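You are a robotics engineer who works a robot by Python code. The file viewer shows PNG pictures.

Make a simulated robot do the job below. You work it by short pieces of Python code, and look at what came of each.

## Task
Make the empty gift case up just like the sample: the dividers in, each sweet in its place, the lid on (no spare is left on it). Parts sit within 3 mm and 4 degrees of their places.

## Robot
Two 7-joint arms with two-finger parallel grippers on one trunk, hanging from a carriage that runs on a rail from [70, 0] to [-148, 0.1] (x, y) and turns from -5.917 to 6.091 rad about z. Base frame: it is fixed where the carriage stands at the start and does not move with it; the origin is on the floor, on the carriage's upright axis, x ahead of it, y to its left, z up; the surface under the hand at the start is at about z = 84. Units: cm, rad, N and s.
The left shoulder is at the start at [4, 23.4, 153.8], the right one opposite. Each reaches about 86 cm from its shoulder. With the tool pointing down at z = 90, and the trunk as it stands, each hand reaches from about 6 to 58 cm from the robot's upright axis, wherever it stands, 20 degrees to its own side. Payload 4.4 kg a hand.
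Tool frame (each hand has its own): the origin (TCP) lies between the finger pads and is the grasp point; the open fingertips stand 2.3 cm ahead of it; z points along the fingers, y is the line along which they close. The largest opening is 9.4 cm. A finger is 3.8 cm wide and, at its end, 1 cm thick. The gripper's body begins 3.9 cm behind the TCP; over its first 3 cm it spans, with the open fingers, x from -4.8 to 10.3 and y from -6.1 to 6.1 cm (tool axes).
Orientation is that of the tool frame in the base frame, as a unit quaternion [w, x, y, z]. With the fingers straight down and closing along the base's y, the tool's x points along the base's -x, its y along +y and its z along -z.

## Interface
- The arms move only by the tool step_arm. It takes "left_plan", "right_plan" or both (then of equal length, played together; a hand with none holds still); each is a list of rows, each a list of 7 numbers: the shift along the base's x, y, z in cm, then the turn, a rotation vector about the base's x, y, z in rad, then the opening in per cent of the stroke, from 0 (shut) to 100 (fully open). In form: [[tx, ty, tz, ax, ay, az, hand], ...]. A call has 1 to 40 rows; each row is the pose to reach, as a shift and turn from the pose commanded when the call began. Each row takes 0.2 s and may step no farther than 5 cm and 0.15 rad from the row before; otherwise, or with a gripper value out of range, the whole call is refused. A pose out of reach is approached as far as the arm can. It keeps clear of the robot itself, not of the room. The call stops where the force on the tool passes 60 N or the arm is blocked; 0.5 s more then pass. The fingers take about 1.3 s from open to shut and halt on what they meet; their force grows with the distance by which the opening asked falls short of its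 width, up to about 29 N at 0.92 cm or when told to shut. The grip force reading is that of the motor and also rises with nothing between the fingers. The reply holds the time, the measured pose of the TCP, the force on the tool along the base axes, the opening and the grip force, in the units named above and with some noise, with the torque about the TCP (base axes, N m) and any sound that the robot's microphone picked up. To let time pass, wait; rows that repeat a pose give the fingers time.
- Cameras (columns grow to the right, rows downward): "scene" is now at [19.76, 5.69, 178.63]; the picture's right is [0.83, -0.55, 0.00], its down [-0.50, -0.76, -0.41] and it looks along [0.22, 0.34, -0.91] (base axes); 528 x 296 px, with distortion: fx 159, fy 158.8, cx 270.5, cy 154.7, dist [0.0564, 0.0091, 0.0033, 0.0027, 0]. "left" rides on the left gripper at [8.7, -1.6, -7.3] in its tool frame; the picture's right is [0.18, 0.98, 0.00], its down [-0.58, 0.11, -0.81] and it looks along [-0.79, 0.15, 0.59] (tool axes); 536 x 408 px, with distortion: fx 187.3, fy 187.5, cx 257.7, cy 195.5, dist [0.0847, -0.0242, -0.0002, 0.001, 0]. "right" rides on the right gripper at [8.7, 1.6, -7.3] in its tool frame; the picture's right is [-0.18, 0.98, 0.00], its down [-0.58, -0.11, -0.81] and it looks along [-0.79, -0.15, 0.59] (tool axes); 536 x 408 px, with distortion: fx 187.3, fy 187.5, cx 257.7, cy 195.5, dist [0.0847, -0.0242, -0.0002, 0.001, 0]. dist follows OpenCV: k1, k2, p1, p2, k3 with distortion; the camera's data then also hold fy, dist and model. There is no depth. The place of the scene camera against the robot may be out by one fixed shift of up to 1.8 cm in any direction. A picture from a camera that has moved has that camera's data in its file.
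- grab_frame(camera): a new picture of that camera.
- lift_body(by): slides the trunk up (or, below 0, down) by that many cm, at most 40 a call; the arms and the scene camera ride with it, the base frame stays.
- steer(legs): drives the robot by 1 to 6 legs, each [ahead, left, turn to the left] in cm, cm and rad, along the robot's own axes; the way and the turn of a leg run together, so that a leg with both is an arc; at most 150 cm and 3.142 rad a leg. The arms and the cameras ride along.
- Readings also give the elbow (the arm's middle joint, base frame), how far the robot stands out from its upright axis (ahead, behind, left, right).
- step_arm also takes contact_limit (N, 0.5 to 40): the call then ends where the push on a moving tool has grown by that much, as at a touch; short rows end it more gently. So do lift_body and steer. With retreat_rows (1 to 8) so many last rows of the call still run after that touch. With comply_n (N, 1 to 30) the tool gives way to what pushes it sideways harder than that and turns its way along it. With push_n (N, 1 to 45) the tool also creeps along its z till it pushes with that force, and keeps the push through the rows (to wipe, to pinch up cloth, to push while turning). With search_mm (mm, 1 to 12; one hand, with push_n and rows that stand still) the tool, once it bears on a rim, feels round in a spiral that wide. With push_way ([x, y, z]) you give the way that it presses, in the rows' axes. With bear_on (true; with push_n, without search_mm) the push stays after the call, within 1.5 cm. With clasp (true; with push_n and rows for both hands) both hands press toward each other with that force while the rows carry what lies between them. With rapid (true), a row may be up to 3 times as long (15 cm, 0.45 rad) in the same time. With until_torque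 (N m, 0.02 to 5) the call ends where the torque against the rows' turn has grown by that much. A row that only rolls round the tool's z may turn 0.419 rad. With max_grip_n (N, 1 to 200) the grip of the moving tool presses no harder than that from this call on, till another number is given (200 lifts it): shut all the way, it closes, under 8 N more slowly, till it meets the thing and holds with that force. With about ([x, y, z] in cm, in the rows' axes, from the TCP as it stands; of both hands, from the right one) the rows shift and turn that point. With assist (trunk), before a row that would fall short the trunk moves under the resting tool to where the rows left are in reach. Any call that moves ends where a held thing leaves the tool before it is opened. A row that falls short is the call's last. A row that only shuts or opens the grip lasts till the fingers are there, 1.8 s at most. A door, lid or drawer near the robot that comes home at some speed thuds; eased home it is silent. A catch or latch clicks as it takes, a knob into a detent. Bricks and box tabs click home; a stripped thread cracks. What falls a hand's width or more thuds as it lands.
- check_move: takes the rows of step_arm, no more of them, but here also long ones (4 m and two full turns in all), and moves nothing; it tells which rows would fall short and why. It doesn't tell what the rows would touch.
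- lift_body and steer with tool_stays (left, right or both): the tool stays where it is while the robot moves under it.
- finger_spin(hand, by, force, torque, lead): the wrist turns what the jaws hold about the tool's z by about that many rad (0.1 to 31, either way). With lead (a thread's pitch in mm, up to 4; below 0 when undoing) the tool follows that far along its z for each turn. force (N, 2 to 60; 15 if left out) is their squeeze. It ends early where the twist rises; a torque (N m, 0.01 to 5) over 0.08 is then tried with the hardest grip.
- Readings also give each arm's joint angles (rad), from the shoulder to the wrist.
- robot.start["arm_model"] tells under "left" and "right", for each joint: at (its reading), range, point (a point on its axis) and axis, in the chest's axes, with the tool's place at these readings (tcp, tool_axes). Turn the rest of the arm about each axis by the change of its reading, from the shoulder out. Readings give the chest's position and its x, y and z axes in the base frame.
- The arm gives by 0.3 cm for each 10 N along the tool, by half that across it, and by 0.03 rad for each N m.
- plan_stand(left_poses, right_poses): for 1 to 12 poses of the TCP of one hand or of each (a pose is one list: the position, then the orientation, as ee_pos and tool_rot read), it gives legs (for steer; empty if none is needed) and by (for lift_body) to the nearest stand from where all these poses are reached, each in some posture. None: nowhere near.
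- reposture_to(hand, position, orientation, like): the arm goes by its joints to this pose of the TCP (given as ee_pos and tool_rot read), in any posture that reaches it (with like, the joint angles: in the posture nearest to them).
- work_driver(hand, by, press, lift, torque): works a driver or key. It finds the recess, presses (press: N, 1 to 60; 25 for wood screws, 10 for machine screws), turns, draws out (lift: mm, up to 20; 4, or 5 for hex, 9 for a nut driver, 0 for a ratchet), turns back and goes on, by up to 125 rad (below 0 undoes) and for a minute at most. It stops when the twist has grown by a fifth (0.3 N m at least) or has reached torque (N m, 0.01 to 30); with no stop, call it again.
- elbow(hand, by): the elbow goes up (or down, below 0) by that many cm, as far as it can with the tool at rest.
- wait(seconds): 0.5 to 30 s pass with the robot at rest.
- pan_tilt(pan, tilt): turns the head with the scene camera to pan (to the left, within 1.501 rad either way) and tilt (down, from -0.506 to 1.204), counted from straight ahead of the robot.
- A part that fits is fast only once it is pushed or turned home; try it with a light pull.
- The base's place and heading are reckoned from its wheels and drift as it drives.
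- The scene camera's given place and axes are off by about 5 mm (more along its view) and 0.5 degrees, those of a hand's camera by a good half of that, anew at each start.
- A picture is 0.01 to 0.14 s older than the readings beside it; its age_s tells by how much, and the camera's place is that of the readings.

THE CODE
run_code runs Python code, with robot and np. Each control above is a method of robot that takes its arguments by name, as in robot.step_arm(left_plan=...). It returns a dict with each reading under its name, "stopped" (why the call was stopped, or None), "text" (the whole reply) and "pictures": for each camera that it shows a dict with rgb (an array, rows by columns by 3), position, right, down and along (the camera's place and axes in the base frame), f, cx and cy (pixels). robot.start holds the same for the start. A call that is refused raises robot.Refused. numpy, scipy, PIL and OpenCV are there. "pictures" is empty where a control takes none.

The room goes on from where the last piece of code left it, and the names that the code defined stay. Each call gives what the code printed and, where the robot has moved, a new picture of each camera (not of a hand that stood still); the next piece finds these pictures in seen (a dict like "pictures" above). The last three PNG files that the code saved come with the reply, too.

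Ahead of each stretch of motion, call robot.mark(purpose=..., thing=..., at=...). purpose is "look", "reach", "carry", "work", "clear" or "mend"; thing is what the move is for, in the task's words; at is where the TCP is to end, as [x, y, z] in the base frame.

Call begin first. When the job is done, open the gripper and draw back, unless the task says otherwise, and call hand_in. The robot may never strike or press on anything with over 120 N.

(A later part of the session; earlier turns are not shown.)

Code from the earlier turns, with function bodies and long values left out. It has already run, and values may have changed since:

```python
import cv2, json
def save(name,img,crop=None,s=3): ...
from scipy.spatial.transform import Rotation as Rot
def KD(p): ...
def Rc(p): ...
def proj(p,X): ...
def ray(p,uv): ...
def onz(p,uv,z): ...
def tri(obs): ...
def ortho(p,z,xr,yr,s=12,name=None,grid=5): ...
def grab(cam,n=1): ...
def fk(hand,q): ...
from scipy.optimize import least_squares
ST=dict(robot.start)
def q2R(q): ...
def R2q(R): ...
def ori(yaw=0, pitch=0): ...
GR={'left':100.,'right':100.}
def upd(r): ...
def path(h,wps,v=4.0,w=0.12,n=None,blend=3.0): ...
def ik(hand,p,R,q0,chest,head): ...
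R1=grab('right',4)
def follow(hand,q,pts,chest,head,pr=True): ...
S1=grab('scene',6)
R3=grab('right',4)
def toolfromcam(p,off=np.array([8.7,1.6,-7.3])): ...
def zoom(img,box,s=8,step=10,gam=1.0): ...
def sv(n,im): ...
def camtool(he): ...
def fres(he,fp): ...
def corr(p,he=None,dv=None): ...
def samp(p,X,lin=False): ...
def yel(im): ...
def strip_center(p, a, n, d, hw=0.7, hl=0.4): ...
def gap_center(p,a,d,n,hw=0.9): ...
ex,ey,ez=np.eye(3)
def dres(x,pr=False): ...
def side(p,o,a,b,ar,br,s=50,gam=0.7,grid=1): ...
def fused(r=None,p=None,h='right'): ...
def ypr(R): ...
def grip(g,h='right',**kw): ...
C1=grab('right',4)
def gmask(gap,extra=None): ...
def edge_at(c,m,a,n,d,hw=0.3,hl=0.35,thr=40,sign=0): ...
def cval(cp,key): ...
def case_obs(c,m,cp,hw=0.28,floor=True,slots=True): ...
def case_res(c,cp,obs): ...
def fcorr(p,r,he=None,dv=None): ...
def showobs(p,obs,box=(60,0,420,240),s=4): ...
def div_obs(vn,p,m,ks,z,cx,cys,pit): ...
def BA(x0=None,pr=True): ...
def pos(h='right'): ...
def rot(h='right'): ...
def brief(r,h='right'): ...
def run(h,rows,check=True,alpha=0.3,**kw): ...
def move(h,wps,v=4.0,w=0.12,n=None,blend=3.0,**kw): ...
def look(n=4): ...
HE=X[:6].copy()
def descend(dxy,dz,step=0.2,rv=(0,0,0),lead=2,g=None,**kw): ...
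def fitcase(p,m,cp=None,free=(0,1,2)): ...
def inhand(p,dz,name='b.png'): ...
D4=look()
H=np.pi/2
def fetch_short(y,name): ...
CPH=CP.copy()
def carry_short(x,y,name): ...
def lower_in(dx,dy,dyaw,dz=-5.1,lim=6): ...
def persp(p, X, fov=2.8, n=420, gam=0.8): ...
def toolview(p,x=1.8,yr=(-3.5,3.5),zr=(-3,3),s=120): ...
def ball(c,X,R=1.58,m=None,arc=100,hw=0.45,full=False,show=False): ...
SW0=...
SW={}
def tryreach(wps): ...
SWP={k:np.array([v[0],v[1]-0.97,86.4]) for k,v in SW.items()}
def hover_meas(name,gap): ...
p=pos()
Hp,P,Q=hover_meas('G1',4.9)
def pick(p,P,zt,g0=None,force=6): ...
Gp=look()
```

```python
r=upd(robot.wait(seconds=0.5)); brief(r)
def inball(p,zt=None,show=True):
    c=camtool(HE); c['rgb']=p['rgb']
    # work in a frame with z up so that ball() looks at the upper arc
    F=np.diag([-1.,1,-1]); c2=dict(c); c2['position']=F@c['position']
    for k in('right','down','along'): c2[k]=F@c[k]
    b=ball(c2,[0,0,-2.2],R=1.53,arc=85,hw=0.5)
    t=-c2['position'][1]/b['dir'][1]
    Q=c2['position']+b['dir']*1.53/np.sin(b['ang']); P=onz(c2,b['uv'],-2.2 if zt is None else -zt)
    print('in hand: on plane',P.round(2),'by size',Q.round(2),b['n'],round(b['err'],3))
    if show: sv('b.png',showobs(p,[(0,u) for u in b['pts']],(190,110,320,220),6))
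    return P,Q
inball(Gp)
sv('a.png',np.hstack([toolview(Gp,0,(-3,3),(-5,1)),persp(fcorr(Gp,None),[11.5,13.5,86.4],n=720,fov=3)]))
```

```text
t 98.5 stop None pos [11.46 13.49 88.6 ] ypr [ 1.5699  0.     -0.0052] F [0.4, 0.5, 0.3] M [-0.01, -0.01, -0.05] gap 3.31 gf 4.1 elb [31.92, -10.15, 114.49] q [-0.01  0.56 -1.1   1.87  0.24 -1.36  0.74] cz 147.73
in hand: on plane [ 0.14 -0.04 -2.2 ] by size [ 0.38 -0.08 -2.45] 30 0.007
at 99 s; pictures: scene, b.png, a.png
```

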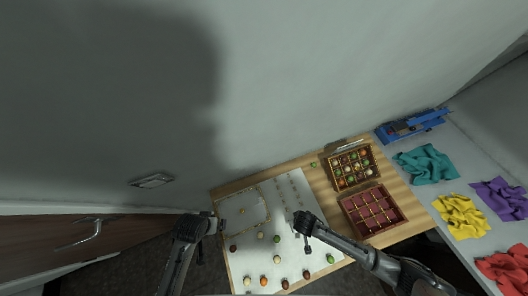

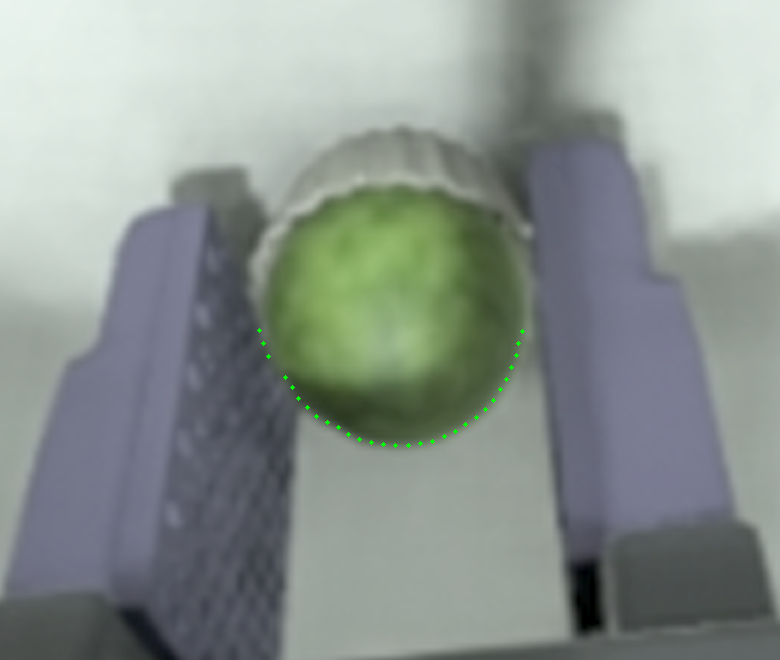

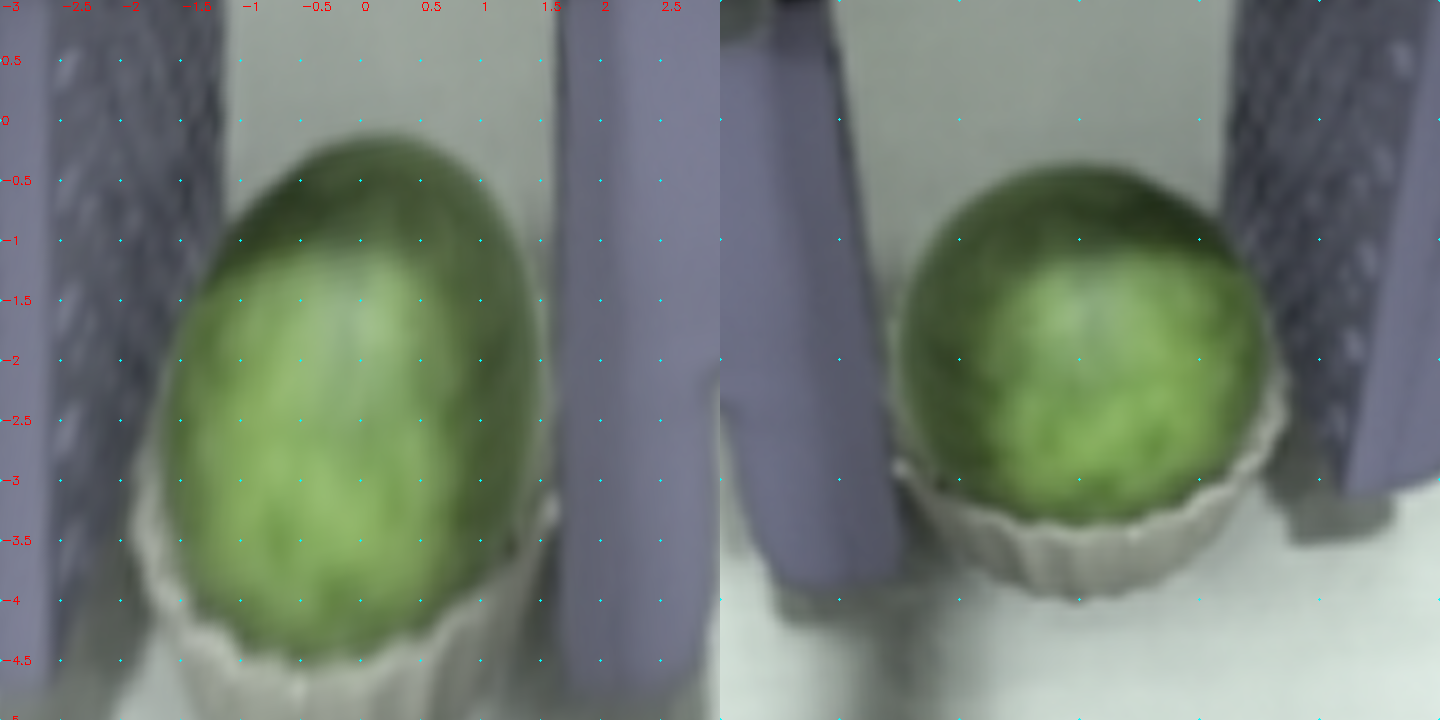

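```python
PIT=5.424
def cell(cp,col,row):
    u=np.array([np.cos(cp[2]),np.sin(cp[2])]);v=np.array([-u[1],u[0]])
    return cp[:2]+u*(col-1.5)*PIT+v*row*PIT
CPH[:3]=[46.95,6.2,-0.002]
SWBOX=[((-1.9,1.9),(-1.8,1.8),(0.5,4.2))]
def carry(name,col,row,yaw,off=(0,0),cp=None,zh=93.2):
    p=pos(); t=cell(CPH if cp is None else cp,col,row)-Rot.from_rotvec([0,0,yaw]).apply([off[0],off[1],0])[:2]
    robot.mark(purpose='carry',thing=name,at=[float(t[0]),float(t[1]),88.9])
    d=t-p[:2]; L=np.linalg.norm(d); d/=L; k=min(3.5,L/3)
    R0=rot(); y0=ypr(R0)[0]; 
    r=move('right',[((p[0],p[1],p[2]+3),ori(y0)),((*(p[:2]+d*k),95),ori(y0+(yaw-y0)*0.1)),((*(t-d*k),95),ori(yaw)),((t[0],t[1],zh),ori(yaw))],v=3.0,blend=1.8)
    return place_meas(col,row,cp)
def place_meas(col,row,cp=None):
    C=look(); m=gmask(3.35,SWBOX)
    q,o=fitcase(C,m,CPH if cp is None else cp,free=(0,1,2,3))
    P,Q=inball(C); W=C['ft']+C['fR'].apply([-P[0],P[1],-P[2]])
    t=cell(q,col,row); print('tcp',C['ft'].round(2),'ball',W.round(2),'cell',t.round(2),'delta',(t-W[:2]).round(2))
    sv('a.png',side(fcorr(C,None),(0,0,86.45),ex,ey,(33,61),(-5,18),45))
    return C,q,t-W[:2]
C,q,dl=carry('green sweet',2,1,H,off=(0.14,0))
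```

```text
t 102.3 stop None pos [49.79 11.42 93.14] ypr [ 1.5715 -0.0001 -0.0033] F [0.1, 0.1, -0.1] M [0.0, 0.01, 0.03] gap 3.31 gf 4.0 elb [47.6, -13.02, 130.74] q [ 0.1   1.15 -0.85  1.57  1.03 -0.91  0.02] cz 147.65
case [46.9337  6.1807  0.     88.33  ] 51 0.23
in hand: on plane [-0.01 -0.   -2.2 ] by size [-0.04  0.   -2.17] 30 0.015
tcp [49.82 11.44 93.18] ball [49.82 11.43 90.98] cell [49.65 11.6 ] delta [-0.18  0.18]
at 102 s; pictures: scene, right, b.png, a.png
```

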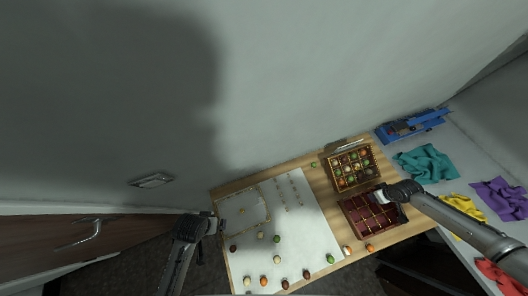

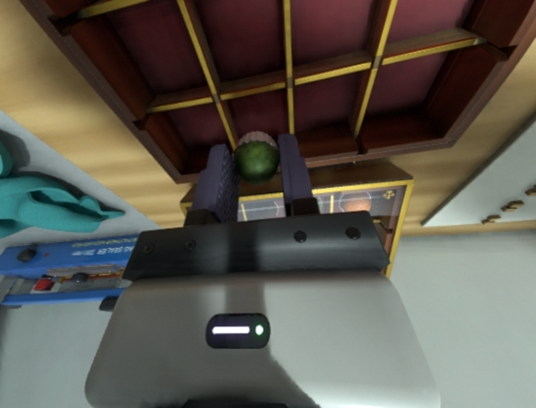

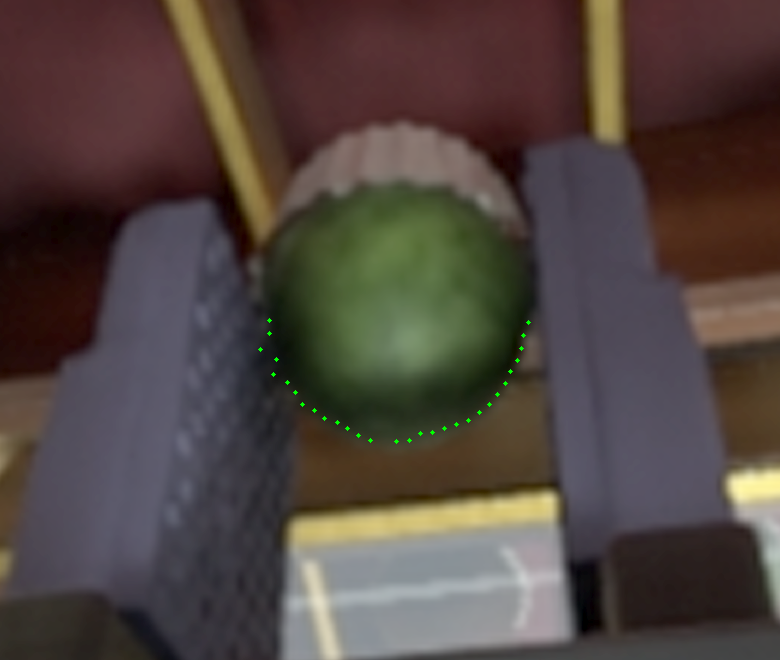

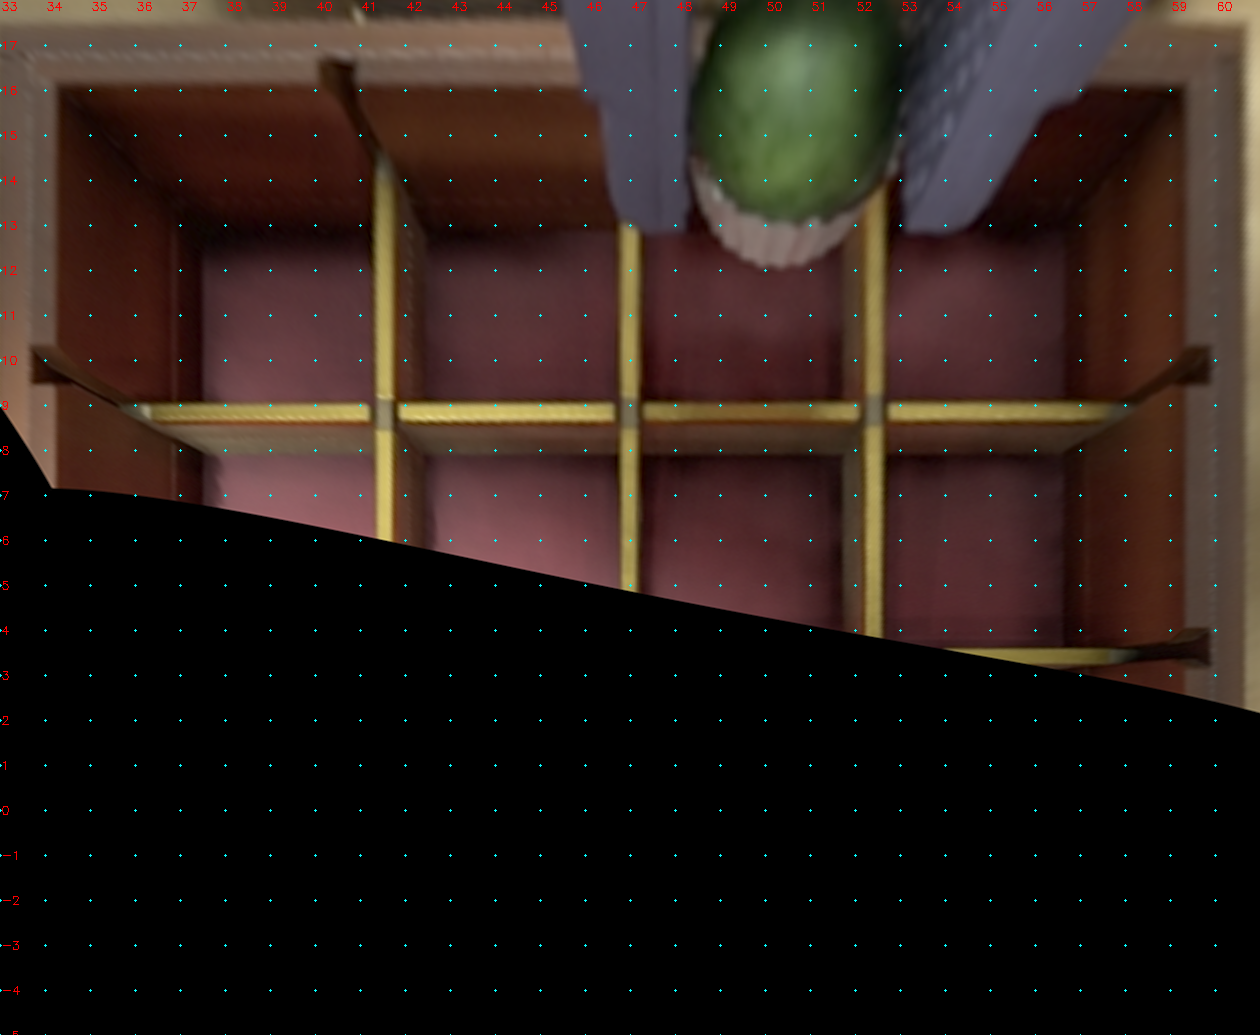

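```python
def lower_sweet(C,dl,zt,lim=2.5):
    dz=zt-C['ft'][2]
    zs=[-0.3,-0.8,-1.3]+list(np.arange(-1.8,dz+0.9,-0.5))
    zs+=list(np.linspace(zs[-1],dz,6)[1:])
    rows=[[dl[0]*min(1,(i+1)/2),dl[1]*min(1,(i+1)/2),z,0,0,0,0] for i,z in enumerate(zs)]
    return run('right',[[float(x) for x in r] for r in rows],contact_limit=lim)
r=lower_sweet(C,(-0.14,0.04),88.55)
E1=look(); print(E1['ft']); inball(E1)
sv('a.png',side(fcorr(E1,None),(0,0,86.45),ex,ey,(43,57),(5,16),70))
```

```text
t 105.2 stop stopped in row 12 (right hand): the force on the tool changed by as much as was asked; the commanded pose now lies on the row's line, as far along as the tool got pos [49.48 11.5  89.07] ypr [ 1.5698 -0.0001 -0.0026] F [0.2, -0.7, 1.0] M [0.0, 0.0, -0.01] gap 3.31 gf 4.2 elb [46.12, -12.17, 127.56] q [ 0.11  1.06 -0.87  1.44  1.01 -0.87 -0.03] cz 147.65
   > stopped in row 12 (right hand): the force on the tool changed by as much as was asked; the commanded pose now lies on the row's line, as far along as the tool got
[49.49559358 11.47714134 89.09754974]
in hand: on plane [ 0.19 -0.   -2.2 ] by size [ 0.08  0.02 -2.09] 30 0.012
at 105 s; pictures: scene, right, b.png, a.png
```

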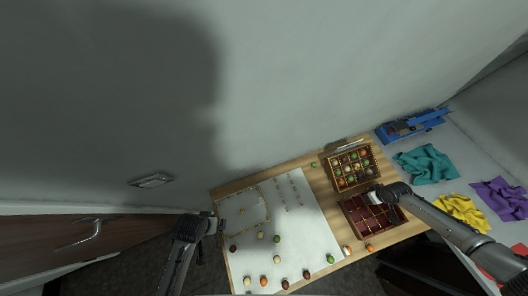

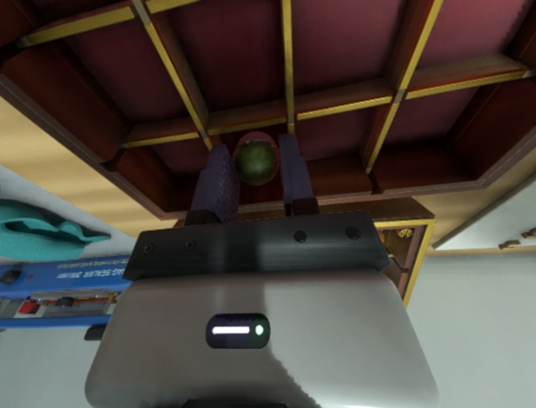

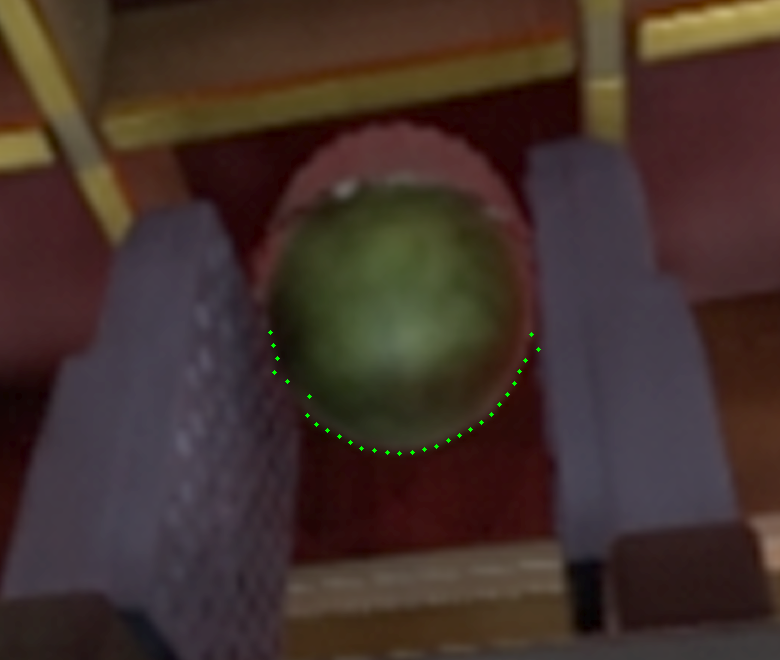

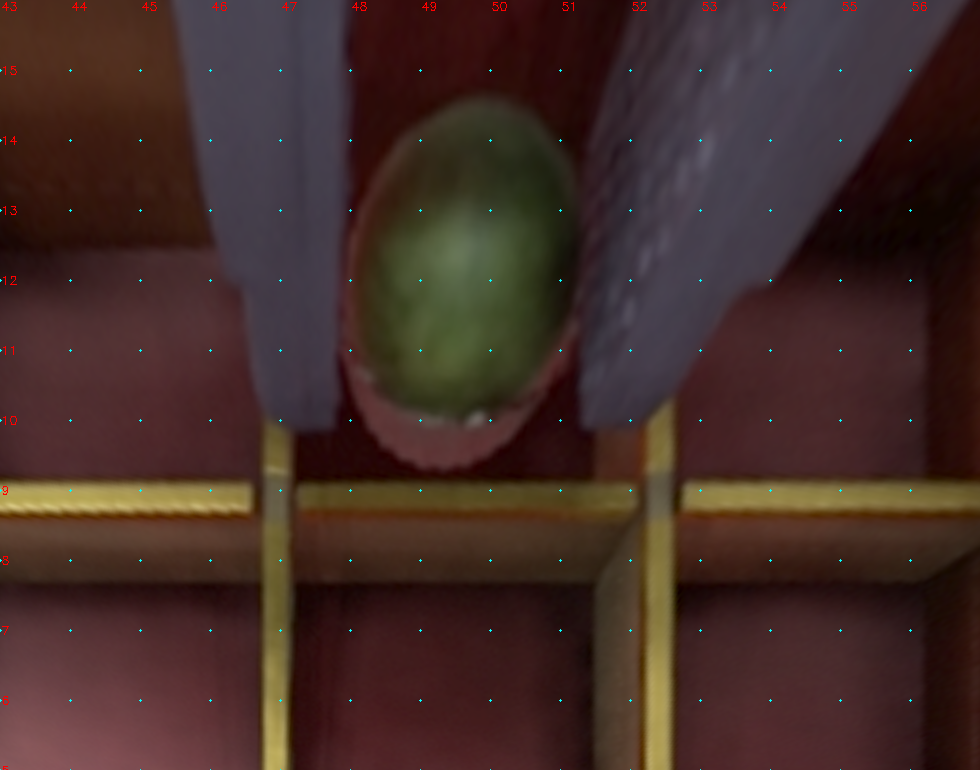

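```python
def fitgrid(p,m,cp,z0=86.52):
    c=fcorr(p,None); g=np.array([cp[0],cp[1],cp[2],z0])
    for it in range(2):
        u=np.array([np.cos(g[2]),np.sin(g[2]),0]);v=np.array([-u[1],u[0],0]);o=np.array([g[0],g[1],g[3]]); obs=[]
        for ax,n,d,lines,cells in [(0,u,v,(-1,0,1),(-1,0,1)),(1,v,u,(-.5,.5),(-1.5,-.5,.5,1.5))]:
            for l in lines:
                for ce in cells:
                    for t in(-1.6,0,1.6):
                        a=o+n*l*PIT+d*(ce*PIT+t)
                        uv=proj(c,np.array([a-0.45*n,a,a+0.45*n]))
                        if (uv<3).any() or (uv[:,0]>532).any() or (uv[:,1]>404).any(): continue
                        ui=uv.round().astype(int)
                        if m[ui[:,1],ui[:,0]].any(): continue
                        # far (silhouette) edge of the gold top, on the side away from the camera
                        sg=np.sign((a-c['position'])@n)
                        ts=np.linspace(-0.45,0.45,46); im,ok=samp(c,a+sg*ts[None,:,None]*n+np.linspace(-.3,.3,5)[:,None,None]*d)
                        y=(im[...,1]-im[...,2]).mean(0); i=y.argmax()
                        if y[i]<22 or i>38 or y[i:].min()>0.45*y[i]: continue
                        th=(y[i]+y[i:].min())/2; j=i+np.argmax(y[i:]<th)
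                        te=np.interp(th,[y[j],y[j-1]],[ts[j],ts[j-1]])
                        P=a+sg*te*n; sc=np.linalg.norm(proj(c,P+0.01*n)-proj(c,P))/0.01
                        obs.append((ax,l*PIT+sg*0.175,proj(c,P),sc))
        if len(obs)<5: return None
        rays=ray(c,np.array([o_[2] for o_ in obs]))
        def f(x):
            P=c['position']+rays*((x[3]-c['position'][2])/rays[:,2])[:,None]
            L=(P[:,:2]-x[:2])@np.array([[np.cos(x[2]),-np.sin(x[2])],[np.sin(x[2]),np.cos(x[2])]])
            return np.r_[[(L[i,o_[0]]-o_[1])*o_[3] for i,o_ in enumerate(obs)],(x[3]-z0)*2,(x[2]+0.002)*50]
        s=least_squares(f,g,loss='soft_l1',f_scale=0.3); g=s.x
    print('grid',g.round(3),'n',[sum(o_[0]==a for o_ in obs) for a in(0,1)],np.median(abs(s.fun)).round(2)); return g
mS=gmask(3.35,SWBOX)
for p in (C,E1): fitgrid(p,mS,CPH)
fitcase(E1,mS,CPH,free=(0,1,2,3))
r=run('right',[[0.1,-0.03,0.06,0,0,0,0],[0.18,-0.06,0.06,0,0,0,0]])
E2=look(); print(E2['ft']); g=fitgrid(E2,mS,CPH); print(cell(g,2,1))
```

```text
grid [46.974  6.129  0.002 86.505] n [12, 12] 0.09
grid [46.937  6.117 -0.    86.569] n [11, 11] 0.11
case [46.8934  6.1645  0.0004 88.4342] 45 0.46
t 106.1 stop None pos [49.67 11.35 89.03] ypr [ 1.5707 -0.0001 -0.0033] F [-0.1, 0.4, 0.4] M [0.01, 0.03, 0.05] gap 3.31 gf 3.7 elb [46.13, -12.24, 127.51] q [ 0.11  1.06 -0.87  1.43  1.01 -0.87 -0.04] cz 147.65
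[49.70409442 11.3849058  89.07070304]
grid [46.929  6.122 -0.001 86.537] n [11, 11] 0.15
[49.6435349  11.54407092]
at 106 s; pictures: scene
```

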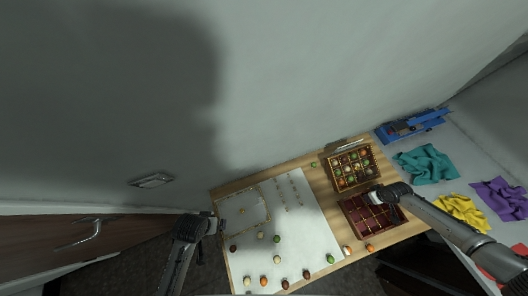

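```python
def seated(p,gap,col,row,cp=None,z=86.3,m=None):
    m0=gmask(gap,SWBOX); g=fitgrid(p,m0,CPH if cp is None else cp); c=fcorr(p,None); t=cell(g,col,row)
    zc=g[3]-0.2
    b=ball(c,[t[0],t[1],zc],R=1.53,arc=80,hw=0.45,m=m)
    P=onz(c,b['uv'],zc); Q=c['position']+b['dir']*1.53/np.sin(b['ang'])
    print('seated',P.round(2),'by size',Q.round(2),'cell',t.round(2),'off',(P[:2]-t).round(2),b['n'],round(b['err'],3))
    im=side(c,(0,0,zc),ex,ey,(t[0]-6,t[0]+6),(t[1]-6,t[1]+6),60,gam=0.6)
    im2=zoom(p['rgb'],(190,100,320,230),720/130,step=0,gam=0.6)[:720]
    # outline of a centred sweet
    d=np.array([t[0],t[1],zc])-c['position']; d/=np.linalg.norm(d); r_=np.cross(d,ez); r_/=np.linalg.norm(r_); u_=np.cross(r_,d)
    for a in np.linspace(0,6.28,30):
        for X,col_ in [(np.array([t[0],t[1],zc])+1.54*(np.cos(a)*r_+np.sin(a)*u_),(0,255,255)),(np.array([t[0]+1.28*np.cos(a),t[1]+1.28*np.sin(a),g[3]-2.0]),(255,255,0))]:
            uv=(proj(c,X)-[190,100])*720/130; cv2.circle(im2,(int(round(uv[0])),int(round(uv[1]))),1,col_,-1)
    sv('a.png',np.hstack([im[:719],im2[:719]])); return P[:2]-t
robot.mark(purpose='clear',thing='green sweet',at=[49.7,11.4,93])
grip(42)
E3=look(); seated(E3,3.95,2,1)
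```

```text
t 106.8 stop None pos [49.67 11.35 89.04] ypr [ 1.5707 -0.0001 -0.0033] F [0.1, -1.1, 0.8] M [-0.04, -0.02, -0.02] gap 3.95 gf 0.1 elb [46.13, -12.24, 127.51] q [ 0.11  1.06 -0.87  1.43  1.01 -0.87 -0.04] cz 147.65
grid [46.914  6.119 -0.    86.544] n [11, 11] 0.1
seated [49.72 11.34 86.34] by size [49.61 10.83 86.91] cell [49.63 11.54] off [ 0.09 -0.21] 31 0.012
at 107 s; pictures: scene, right, a.png
```

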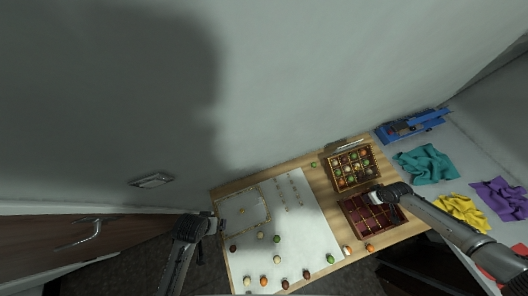

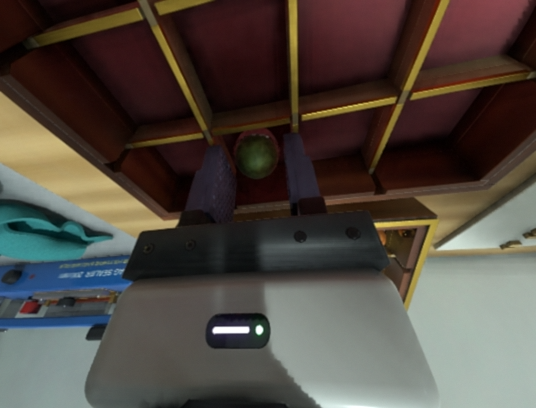

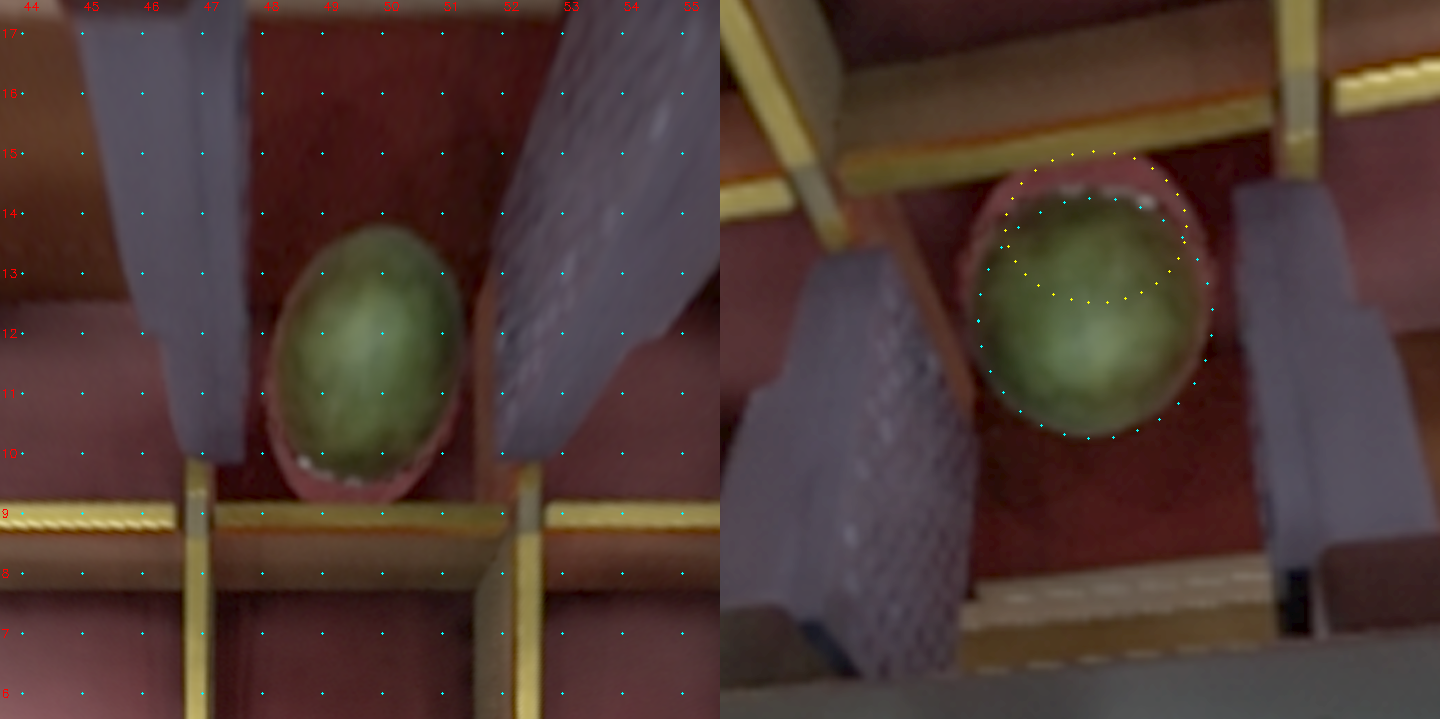

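```python
def ball(c,X,R=1.535,m=None,arc=80,hw=0.45,fix=True):
    X=np.array(X,float); z0=X[2]
    for it in range(3):
        d=X-c['position']; D=np.linalg.norm(d); d/=D
        r=np.cross(d,ez); r/=np.linalg.norm(r); u=np.cross(r,d); uvs=[]
        for a in np.radians(np.linspace(-arc,arc,31)):
            n=np.sin(a)*r+np.cos(a)*u; t=np.cos(a)*r-np.sin(a)*u
            e=edge_at(c,m,X+R*1.007*n,n,t,hw=hw if it==0 else 0.22,hl=0.06,thr=30)
            if e: uvs.append(e[0])
        if len(uvs)<8: return None
        rays=ray(c,np.array(uvs))
        def f(x):
            dd=d+x[0]*r+x[1]*u; dd/=np.linalg.norm(dd)
            ang=x[2] if len(x)>2 else np.arcsin(R/((z0-c['position'][2])/dd[2]))
            return (np.arccos(np.clip(rays@dd,-1,1))-ang)*D
        s=least_squares(f,[0,0],loss='cauchy',f_scale=0.04)
        s3=least_squares(f,[*s.x,R/D],loss='cauchy',f_scale=0.04)
        dd=d+s.x[0]*r+s.x[1]*u; dd/=np.linalg.norm(dd); X=c['position']+dd*(z0-c['position'][2])/dd[2]
    d3=d+s3.x[0]*r+s3.x[1]*u; d3/=np.linalg.norm(d3)
    return dict(dir=d3,ang=s3.x[2],uv=proj(c,X),n=len(uvs),err=np.median(abs(s.fun)),pts=np.array(uvs),c=c)
seated(E3,3.95,2,1)
def hover_meas(name,gap,arc=80):
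    p=look(); c=fcorr(p,None); m=gmask(gap); g=SWP[name]
    b=ball(c,g,m=m,arc=arc,hw=0.7)
    P=onz(c,b['uv'],g[2]); Q=c['position']+b['dir']*1.535/np.sin(b['ang'])
    print(name,'on plane',P.round(2),'by size',Q.round(2),'n',b['n'],'err',round(b['err'],3),'tcp',p['ft'].round(2))
    sv('a.png',showobs(p,[(0,u) for u in b['pts']],(150,40,380,230),4))
    return p,P,Q
def fetch(name,thing,yaw,off=(0,0),up=(0,0),zh=92.5,via=None):
    p=pos(); t=SWP[name][:2]-Rot.from_rotvec([0,0,yaw]).apply([off[0],off[1],0])[:2]; y0=ypr(rot())[0]
    robot.mark(purpose='reach',thing=thing,at=[float(t[0]),float(t[1]),88.8])
    d=t-p[:2]; L=np.linalg.norm(d); d/=L; k=min(4,L/3); g0=GR['right']
    w=[((p[0]+up[0],p[1]+up[1],93.0),ori(y0),g0),((*(p[:2]+d*k),94.5),ori(y0+(yaw-y0)*0.1),g0)]+(via or [])+[((*(t-d*k),94.3),ori(yaw),52),((t[0],t[1],zh),ori(yaw),52)]
    move('right',w,v=3.4,blend=1.8)
    return hover_meas(name,4.9)
Hp,P,Q=fetch('W2','white sweet',H)
```

```text
grid [46.914  6.119 -0.    86.544] n [11, 11] 0.1
seated [49.72 11.5  86.34] by size [49.62 10.9  86.85] cell [49.63 11.54] off [ 0.09 -0.04] 28 0.013
t 111.3 stop None pos [-3.64  3.01 92.5 ] ypr [1.5744 0.0014 0.0002] F [0.4, -0.2, 0.4] M [0.0, 0.01, 0.0] gap 4.92 gf 0.0 elb [22.42, -16.83, 112.99] q [-0.26  0.38 -1.26  1.98 -0.14 -1.54  0.9 ] cz 147.72
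W2 on plane [-3.6   3.31 86.4 ] by size [-3.72  2.72 87.06] n 30 err 0.026 tcp [-3.6   3.01 92.52]
at 111 s; pictures: scene, right, a.png
```

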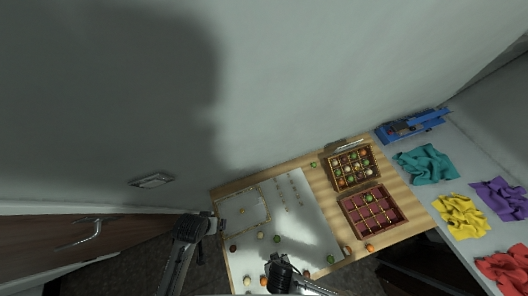

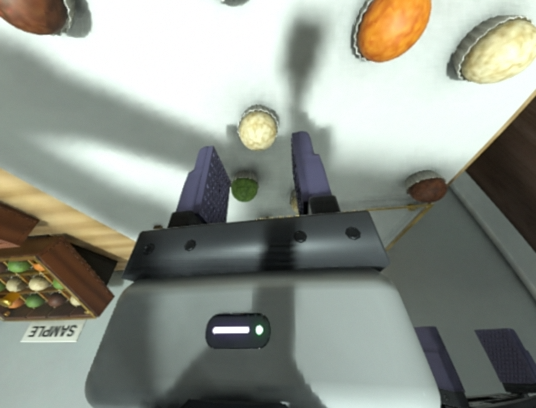

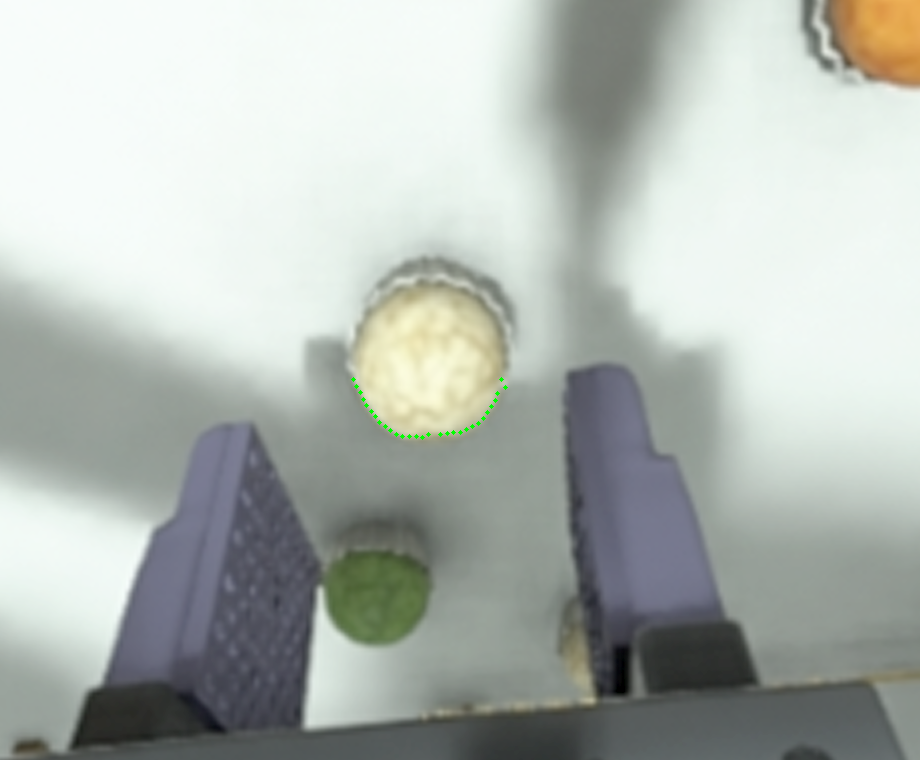

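```python
def inball(p,zt=2.43,x0=0.0,show=True):
    c=camtool(HE); c['rgb']=p['rgb']
    F=np.diag([-1.,1,-1]); c2=dict(c); c2['position']=F@c['position']
    for k in('right','down','along'): c2[k]=F@c[k]
    b=ball(c2,[x0,0,-zt],arc=75,hw=0.45)
    Q=c2['position']+b['dir']*1.535/np.sin(b['ang']); P=onz(c2,b['uv'],-zt)
    print('in hand: on plane',P.round(2),'by size',Q.round(2),b['n'],round(b['err'],3))
    if show: sv('b.png',showobs(p,[(0,u) for u in b['pts']],(190,105,320,220),6))
    return P,Q
r=pick(Hp,P,88.82)
Gp=look(); print(Gp['ft'],ypr(Gp['fR'])); inball(Gp,Gp['ft'][2]-86.4)
```

```text
t 114.5 stop None pos [-3.58  3.32 88.74] ypr [1.5747 0.0001 0.002 ] F [0.6, 0.2, 0.4] M [0.03, 0.0, -0.03] gap 3.18 gf 4.8 elb [21.77, -16.0, 112.61] q [-0.25  0.36 -1.24  1.85 -0.13 -1.43  0.9 ] cz 147.71
[-3.56190019  3.31888615 88.78244523] [1.5748 0.0003 0.0019]
in hand: on plane [-0.11 -0.05 -2.38] by size [ 0.11 -0.11 -2.57] 28 0.029
at 115 s; pictures: scene, right, b.png
```

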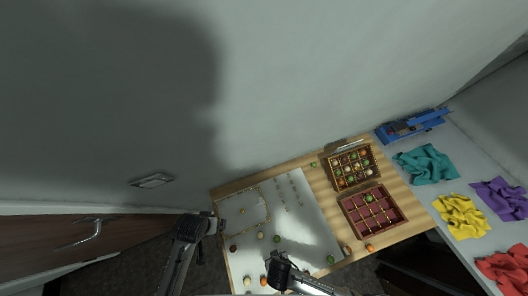

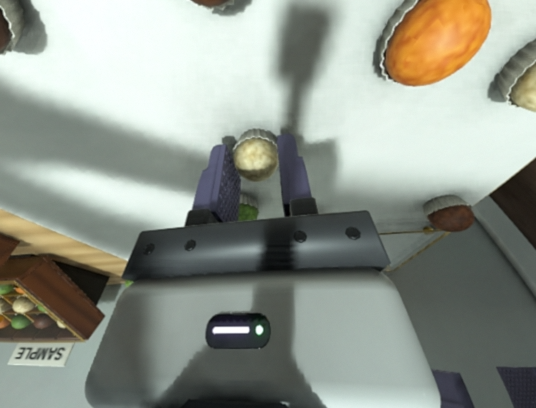

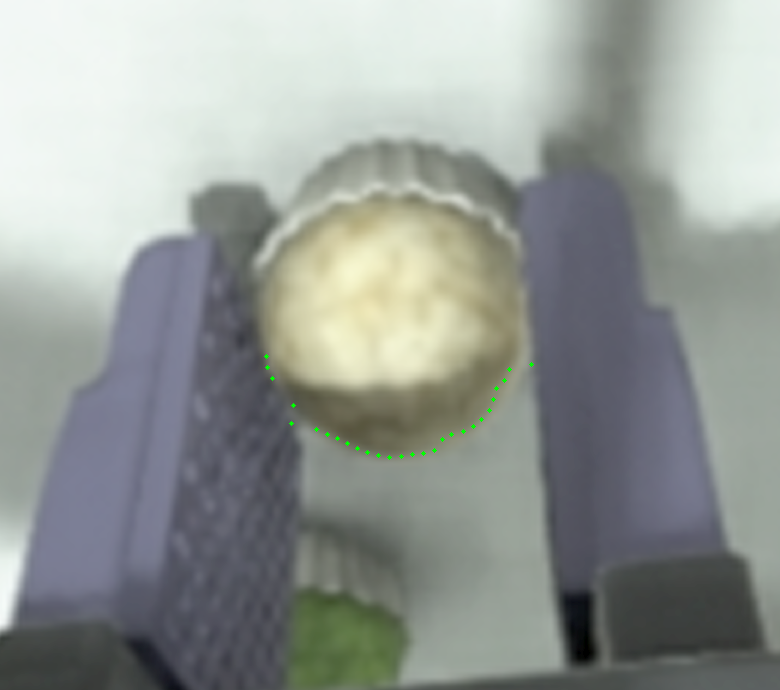

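```python
def toolcam(p):
    c=camtool(HE); c['rgb']=p['rgb']; F=np.diag([-1.,1,-1]); c['position']=F@c['position']
    for k in('right','down','along'): c[k]=F@c[k]
    return c
def cupbase(p,zb,x0=0.0,rb=1.28):
    c=toolcam(p); X=np.array([x0,0,-zb]); pts=[]
    a0=np.arctan2(c['position'][1]-X[1],c['position'][0]-X[0])
    for a in a0+np.linspace(-0.7,0.7,15):
        n=np.array([np.cos(a),np.sin(a),0]); t=np.array([-n[1],n[0],0])
        e=edge_at(c,None,X+rb*n,n,t,hw=0.45,hl=0.1,thr=25)
        if e: pts.append(onz(c,e[0],-zb))
    if len(pts)<5: return None
    pts=np.array(pts); s=least_squares(lambda x:np.hypot(pts[:,0]-x[0],pts[:,1])-rb,[x0],loss='cauchy',f_scale=0.04)
    return round(float(s.x[0]),2),len(pts),round(float(np.median(abs(s.fun))),3)
print(cupbase(Gp,Gp['ft'][2]-84.6), cupbase(C,4.02),cupbase(E1,4.02))
CPH[:3]=[46.93,6.14,-0.001]
HOLD={}
def place_meas(col,row,cp=None):
    C=look(); m=gmask(ST['right_finger_gap'],[((-2.0-HOLD['x'],2.0-HOLD['x']),(-1.8,1.8),(0.6,4.4))])
    q=fitgrid(C,m,CPH if cp is None else cp)
    P,Q=inball(C,HOLD['z'],HOLD['x']); print('cup',cupbase(C,HOLD['z']+1.8,HOLD['x']))
    W=C['ft']+C['fR'].apply([-HOLD['x'],0,HOLD['z']])
    t=cell(q,col,row); print('tcp',C['ft'].round(2),'ball',W.round(2),'cell',t.round(2),'delta',(t-W[:2]).round(2))
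    return C,q,t-W[:2]
HOLD.update(x=-0.05,z=2.38)
C,q,dl=carry('white sweet',3,-1,H,off=(-0.05,-0.2),zh=93.3)
```

```text
(-0.04, 15, 0.013) (0.05, 15, 0.01) (0.03, 15, 0.012)
t 119.8 stop None pos [54.97  0.78 93.44] ypr [ 1.5742 -0.0011  0.0041] F [-1.2, 0.0, -0.6] M [0.01, -0.01, -0.01] gap 3.1 gf 5.0 elb [48.9, -16.78, 136.61] q [-0.05  1.34 -0.92  1.51  1.27 -0.62 -0.18] cz 147.69
grid [46.988  6.255  0.005 86.603] n [20, 16] 0.15
in hand: on plane [ 0.51 -0.08 -2.38] by size [-0.34  0.17 -1.67] 21 0.062
cup (-0.12, 15, 0.013)
tcp [55.    0.76 93.45] ball [54.99  0.71 91.07] cell [55.15  0.87] delta [0.16 0.16]
at 120 s; pictures: scene, right, b.png
```

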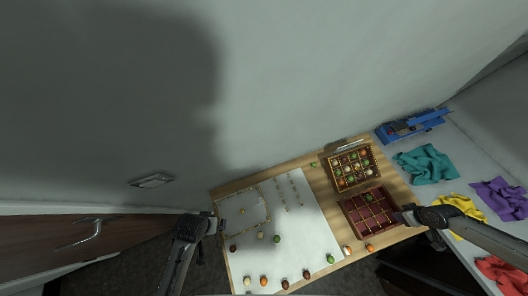

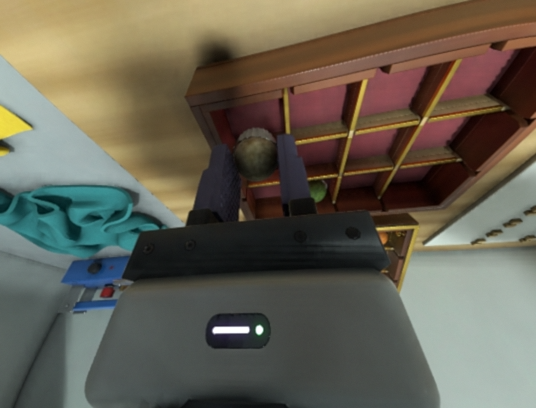

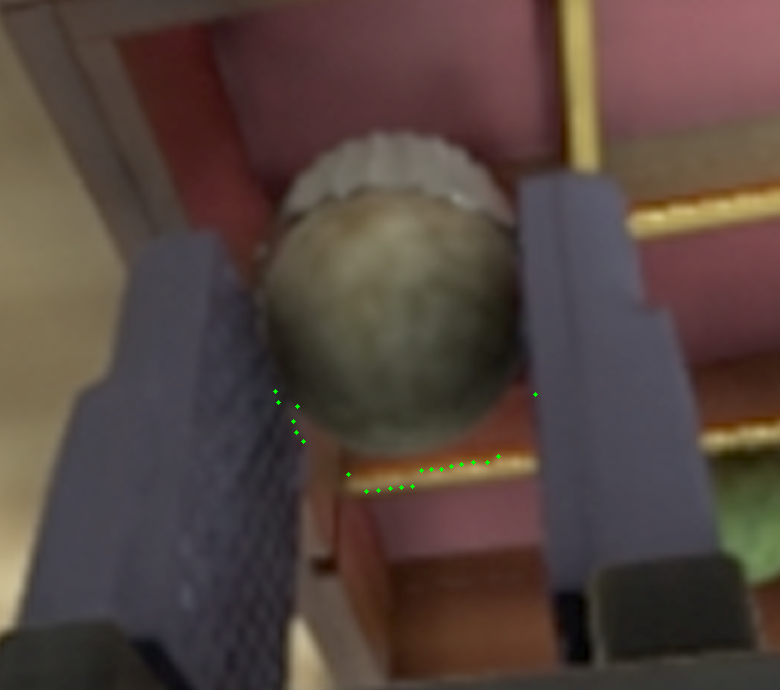

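```python
def bottom_meas(col,row,cp=None):
    E=look(); m=gmask(ST['right_finger_gap'],[((-2.0-HOLD['x'],2.0-HOLD['x']),(-1.8,1.8),(0.6,4.4))])
    q=fitgrid(E,m,CPH if cp is None else cp); print('cup',cupbase(E,HOLD['z']+1.8,HOLD['x']))
    W=E['ft']+E['fR'].apply([-HOLD['x'],0,HOLD['z']]); t=cell(q,col,row)
    print('tcp',E['ft'].round(2),'over divider',round(E['ft'][2]-q[3],2),'ball',W.round(2),'cell',t.round(2),'delta',(t-W[:2]).round(2))
    sv('a.png',np.hstack([side(fcorr(E,None),(0,0,q[3]),ex,ey,(t[0]-6,t[0]+6),(t[1]-6,t[1]+6),60,gam=0.6)[:719],zoom(E['rgb'],(190,100,320,230),720/130,step=0,gam=0.6)[:719]]))
    return E,q,t-W[:2]
HOLD.update(x=-0.04,z=2.48)
r=lower_sweet(C,(0.0,0.15),89.15)
E,q,dl=bottom_meas(3,-1)
```

```text
t 123.0 stop stopped in row 12 (right hand): the force on the tool changed by as much as was asked; the commanded pose now lies on the row's line, as far along as the tool got pos [54.97  0.9  88.98] ypr [ 1.5736 -0.0009  0.0048] F [0.2, 0.4, 0.3] M [0.02, 0.04, 0.02] gap 3.1 gf 5.5 elb [47.96, -15.72, 132.31] q [-0.02  1.22 -0.92  1.36  1.27 -0.62 -0.26] cz 147.69
   > stopped in row 12 (right hand): the force on the tool changed by as much as was asked; the commanded pose now lies on the row's line, as far along as the tool got
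grid [46.996  6.169  0.004 86.553] n [13, 12] 0.24
cup None
tcp [55.01  0.89 88.98] over divider 2.42 ball [55.    0.85 86.5 ] cell [55.15  0.77] delta [ 0.15 -0.08]
at 123 s; pictures: scene, right, a.png
```

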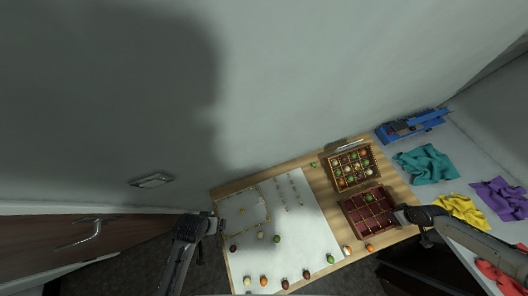

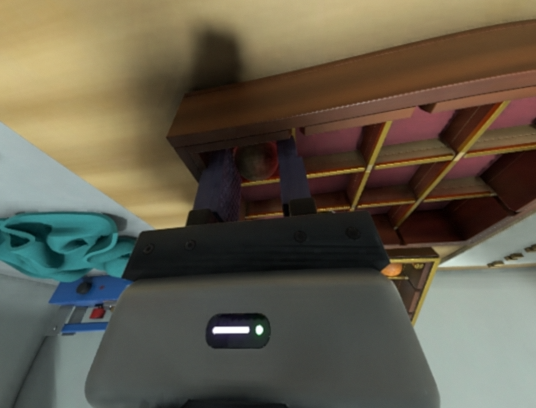

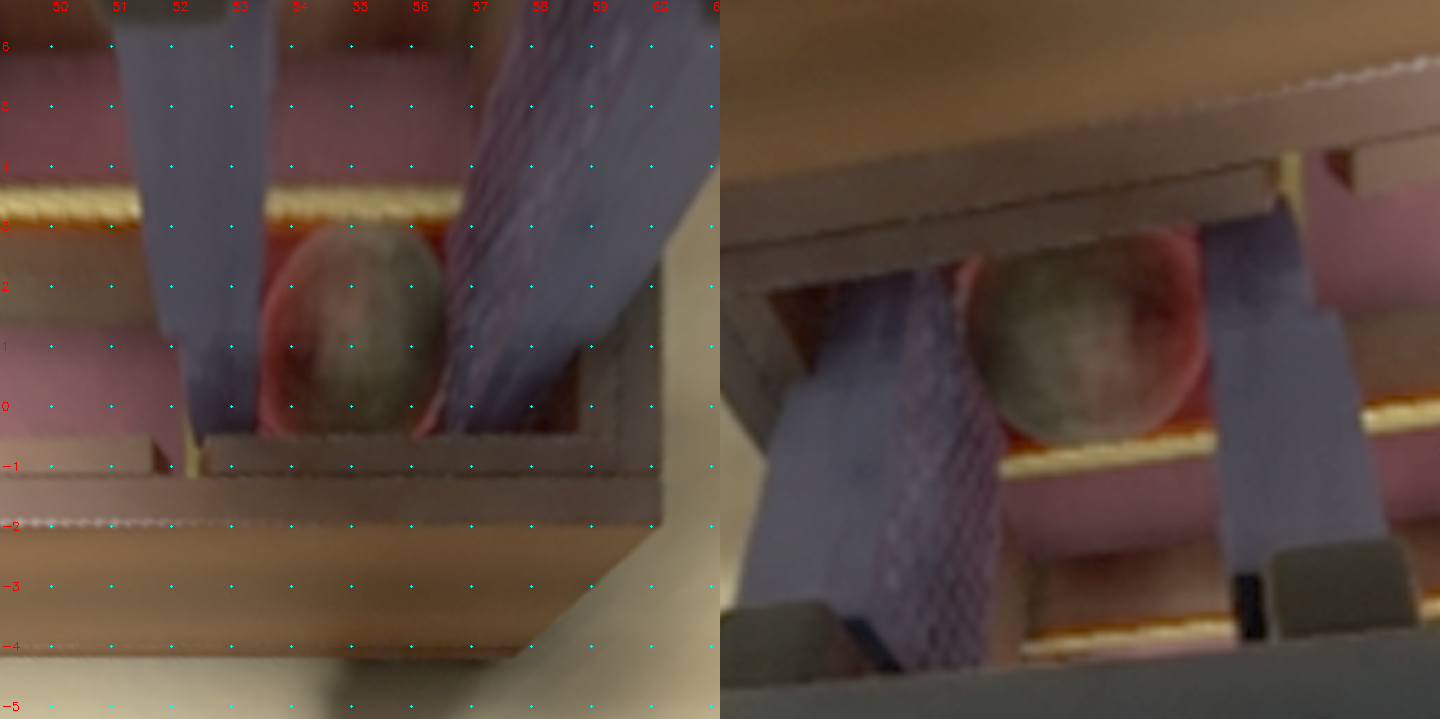

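```python
def release(d,g):
    rows=[[float(d[0]),float(d[1]),float(d[2]),0,0,0,0.]]*2+[[float(d[0]),float(d[1]),float(d[2]),0,0,0,float(g)]] if np.linalg.norm(d)>0 else [[0,0,0,0,0,0,float(g)]]
    if len(rows)==3: rows[0]=[x*0.6 for x in rows[0]]
    return run('right',rows)
release((0.08,-0.05,0.03),36.6)
E3=look(); print(E3['ft']); seated(E3,3.45,3,-1)
```

```text
t 124.1 stop None pos [54.98  0.82 88.95] ypr [ 1.5727 -0.0005  0.0046] F [-2.6, -0.2, 0.7] M [0.01, 0.0, -0.02] gap 3.37 gf 0.2 elb [47.84, -15.86, 132.36] q [-0.02  1.22 -0.92  1.35  1.27 -0.61 -0.26] cz 147.69
[55.03369468  0.82265152 88.96276155]
grid [46.989  6.158  0.003 86.522] n [13, 12] 0.24
seated [55.09  0.74 86.32] by size [54.97  0.06 86.9 ] cell [55.14  0.76] off [-0.06 -0.02] 27 0.018
at 124 s; pictures: scene, a.png
```

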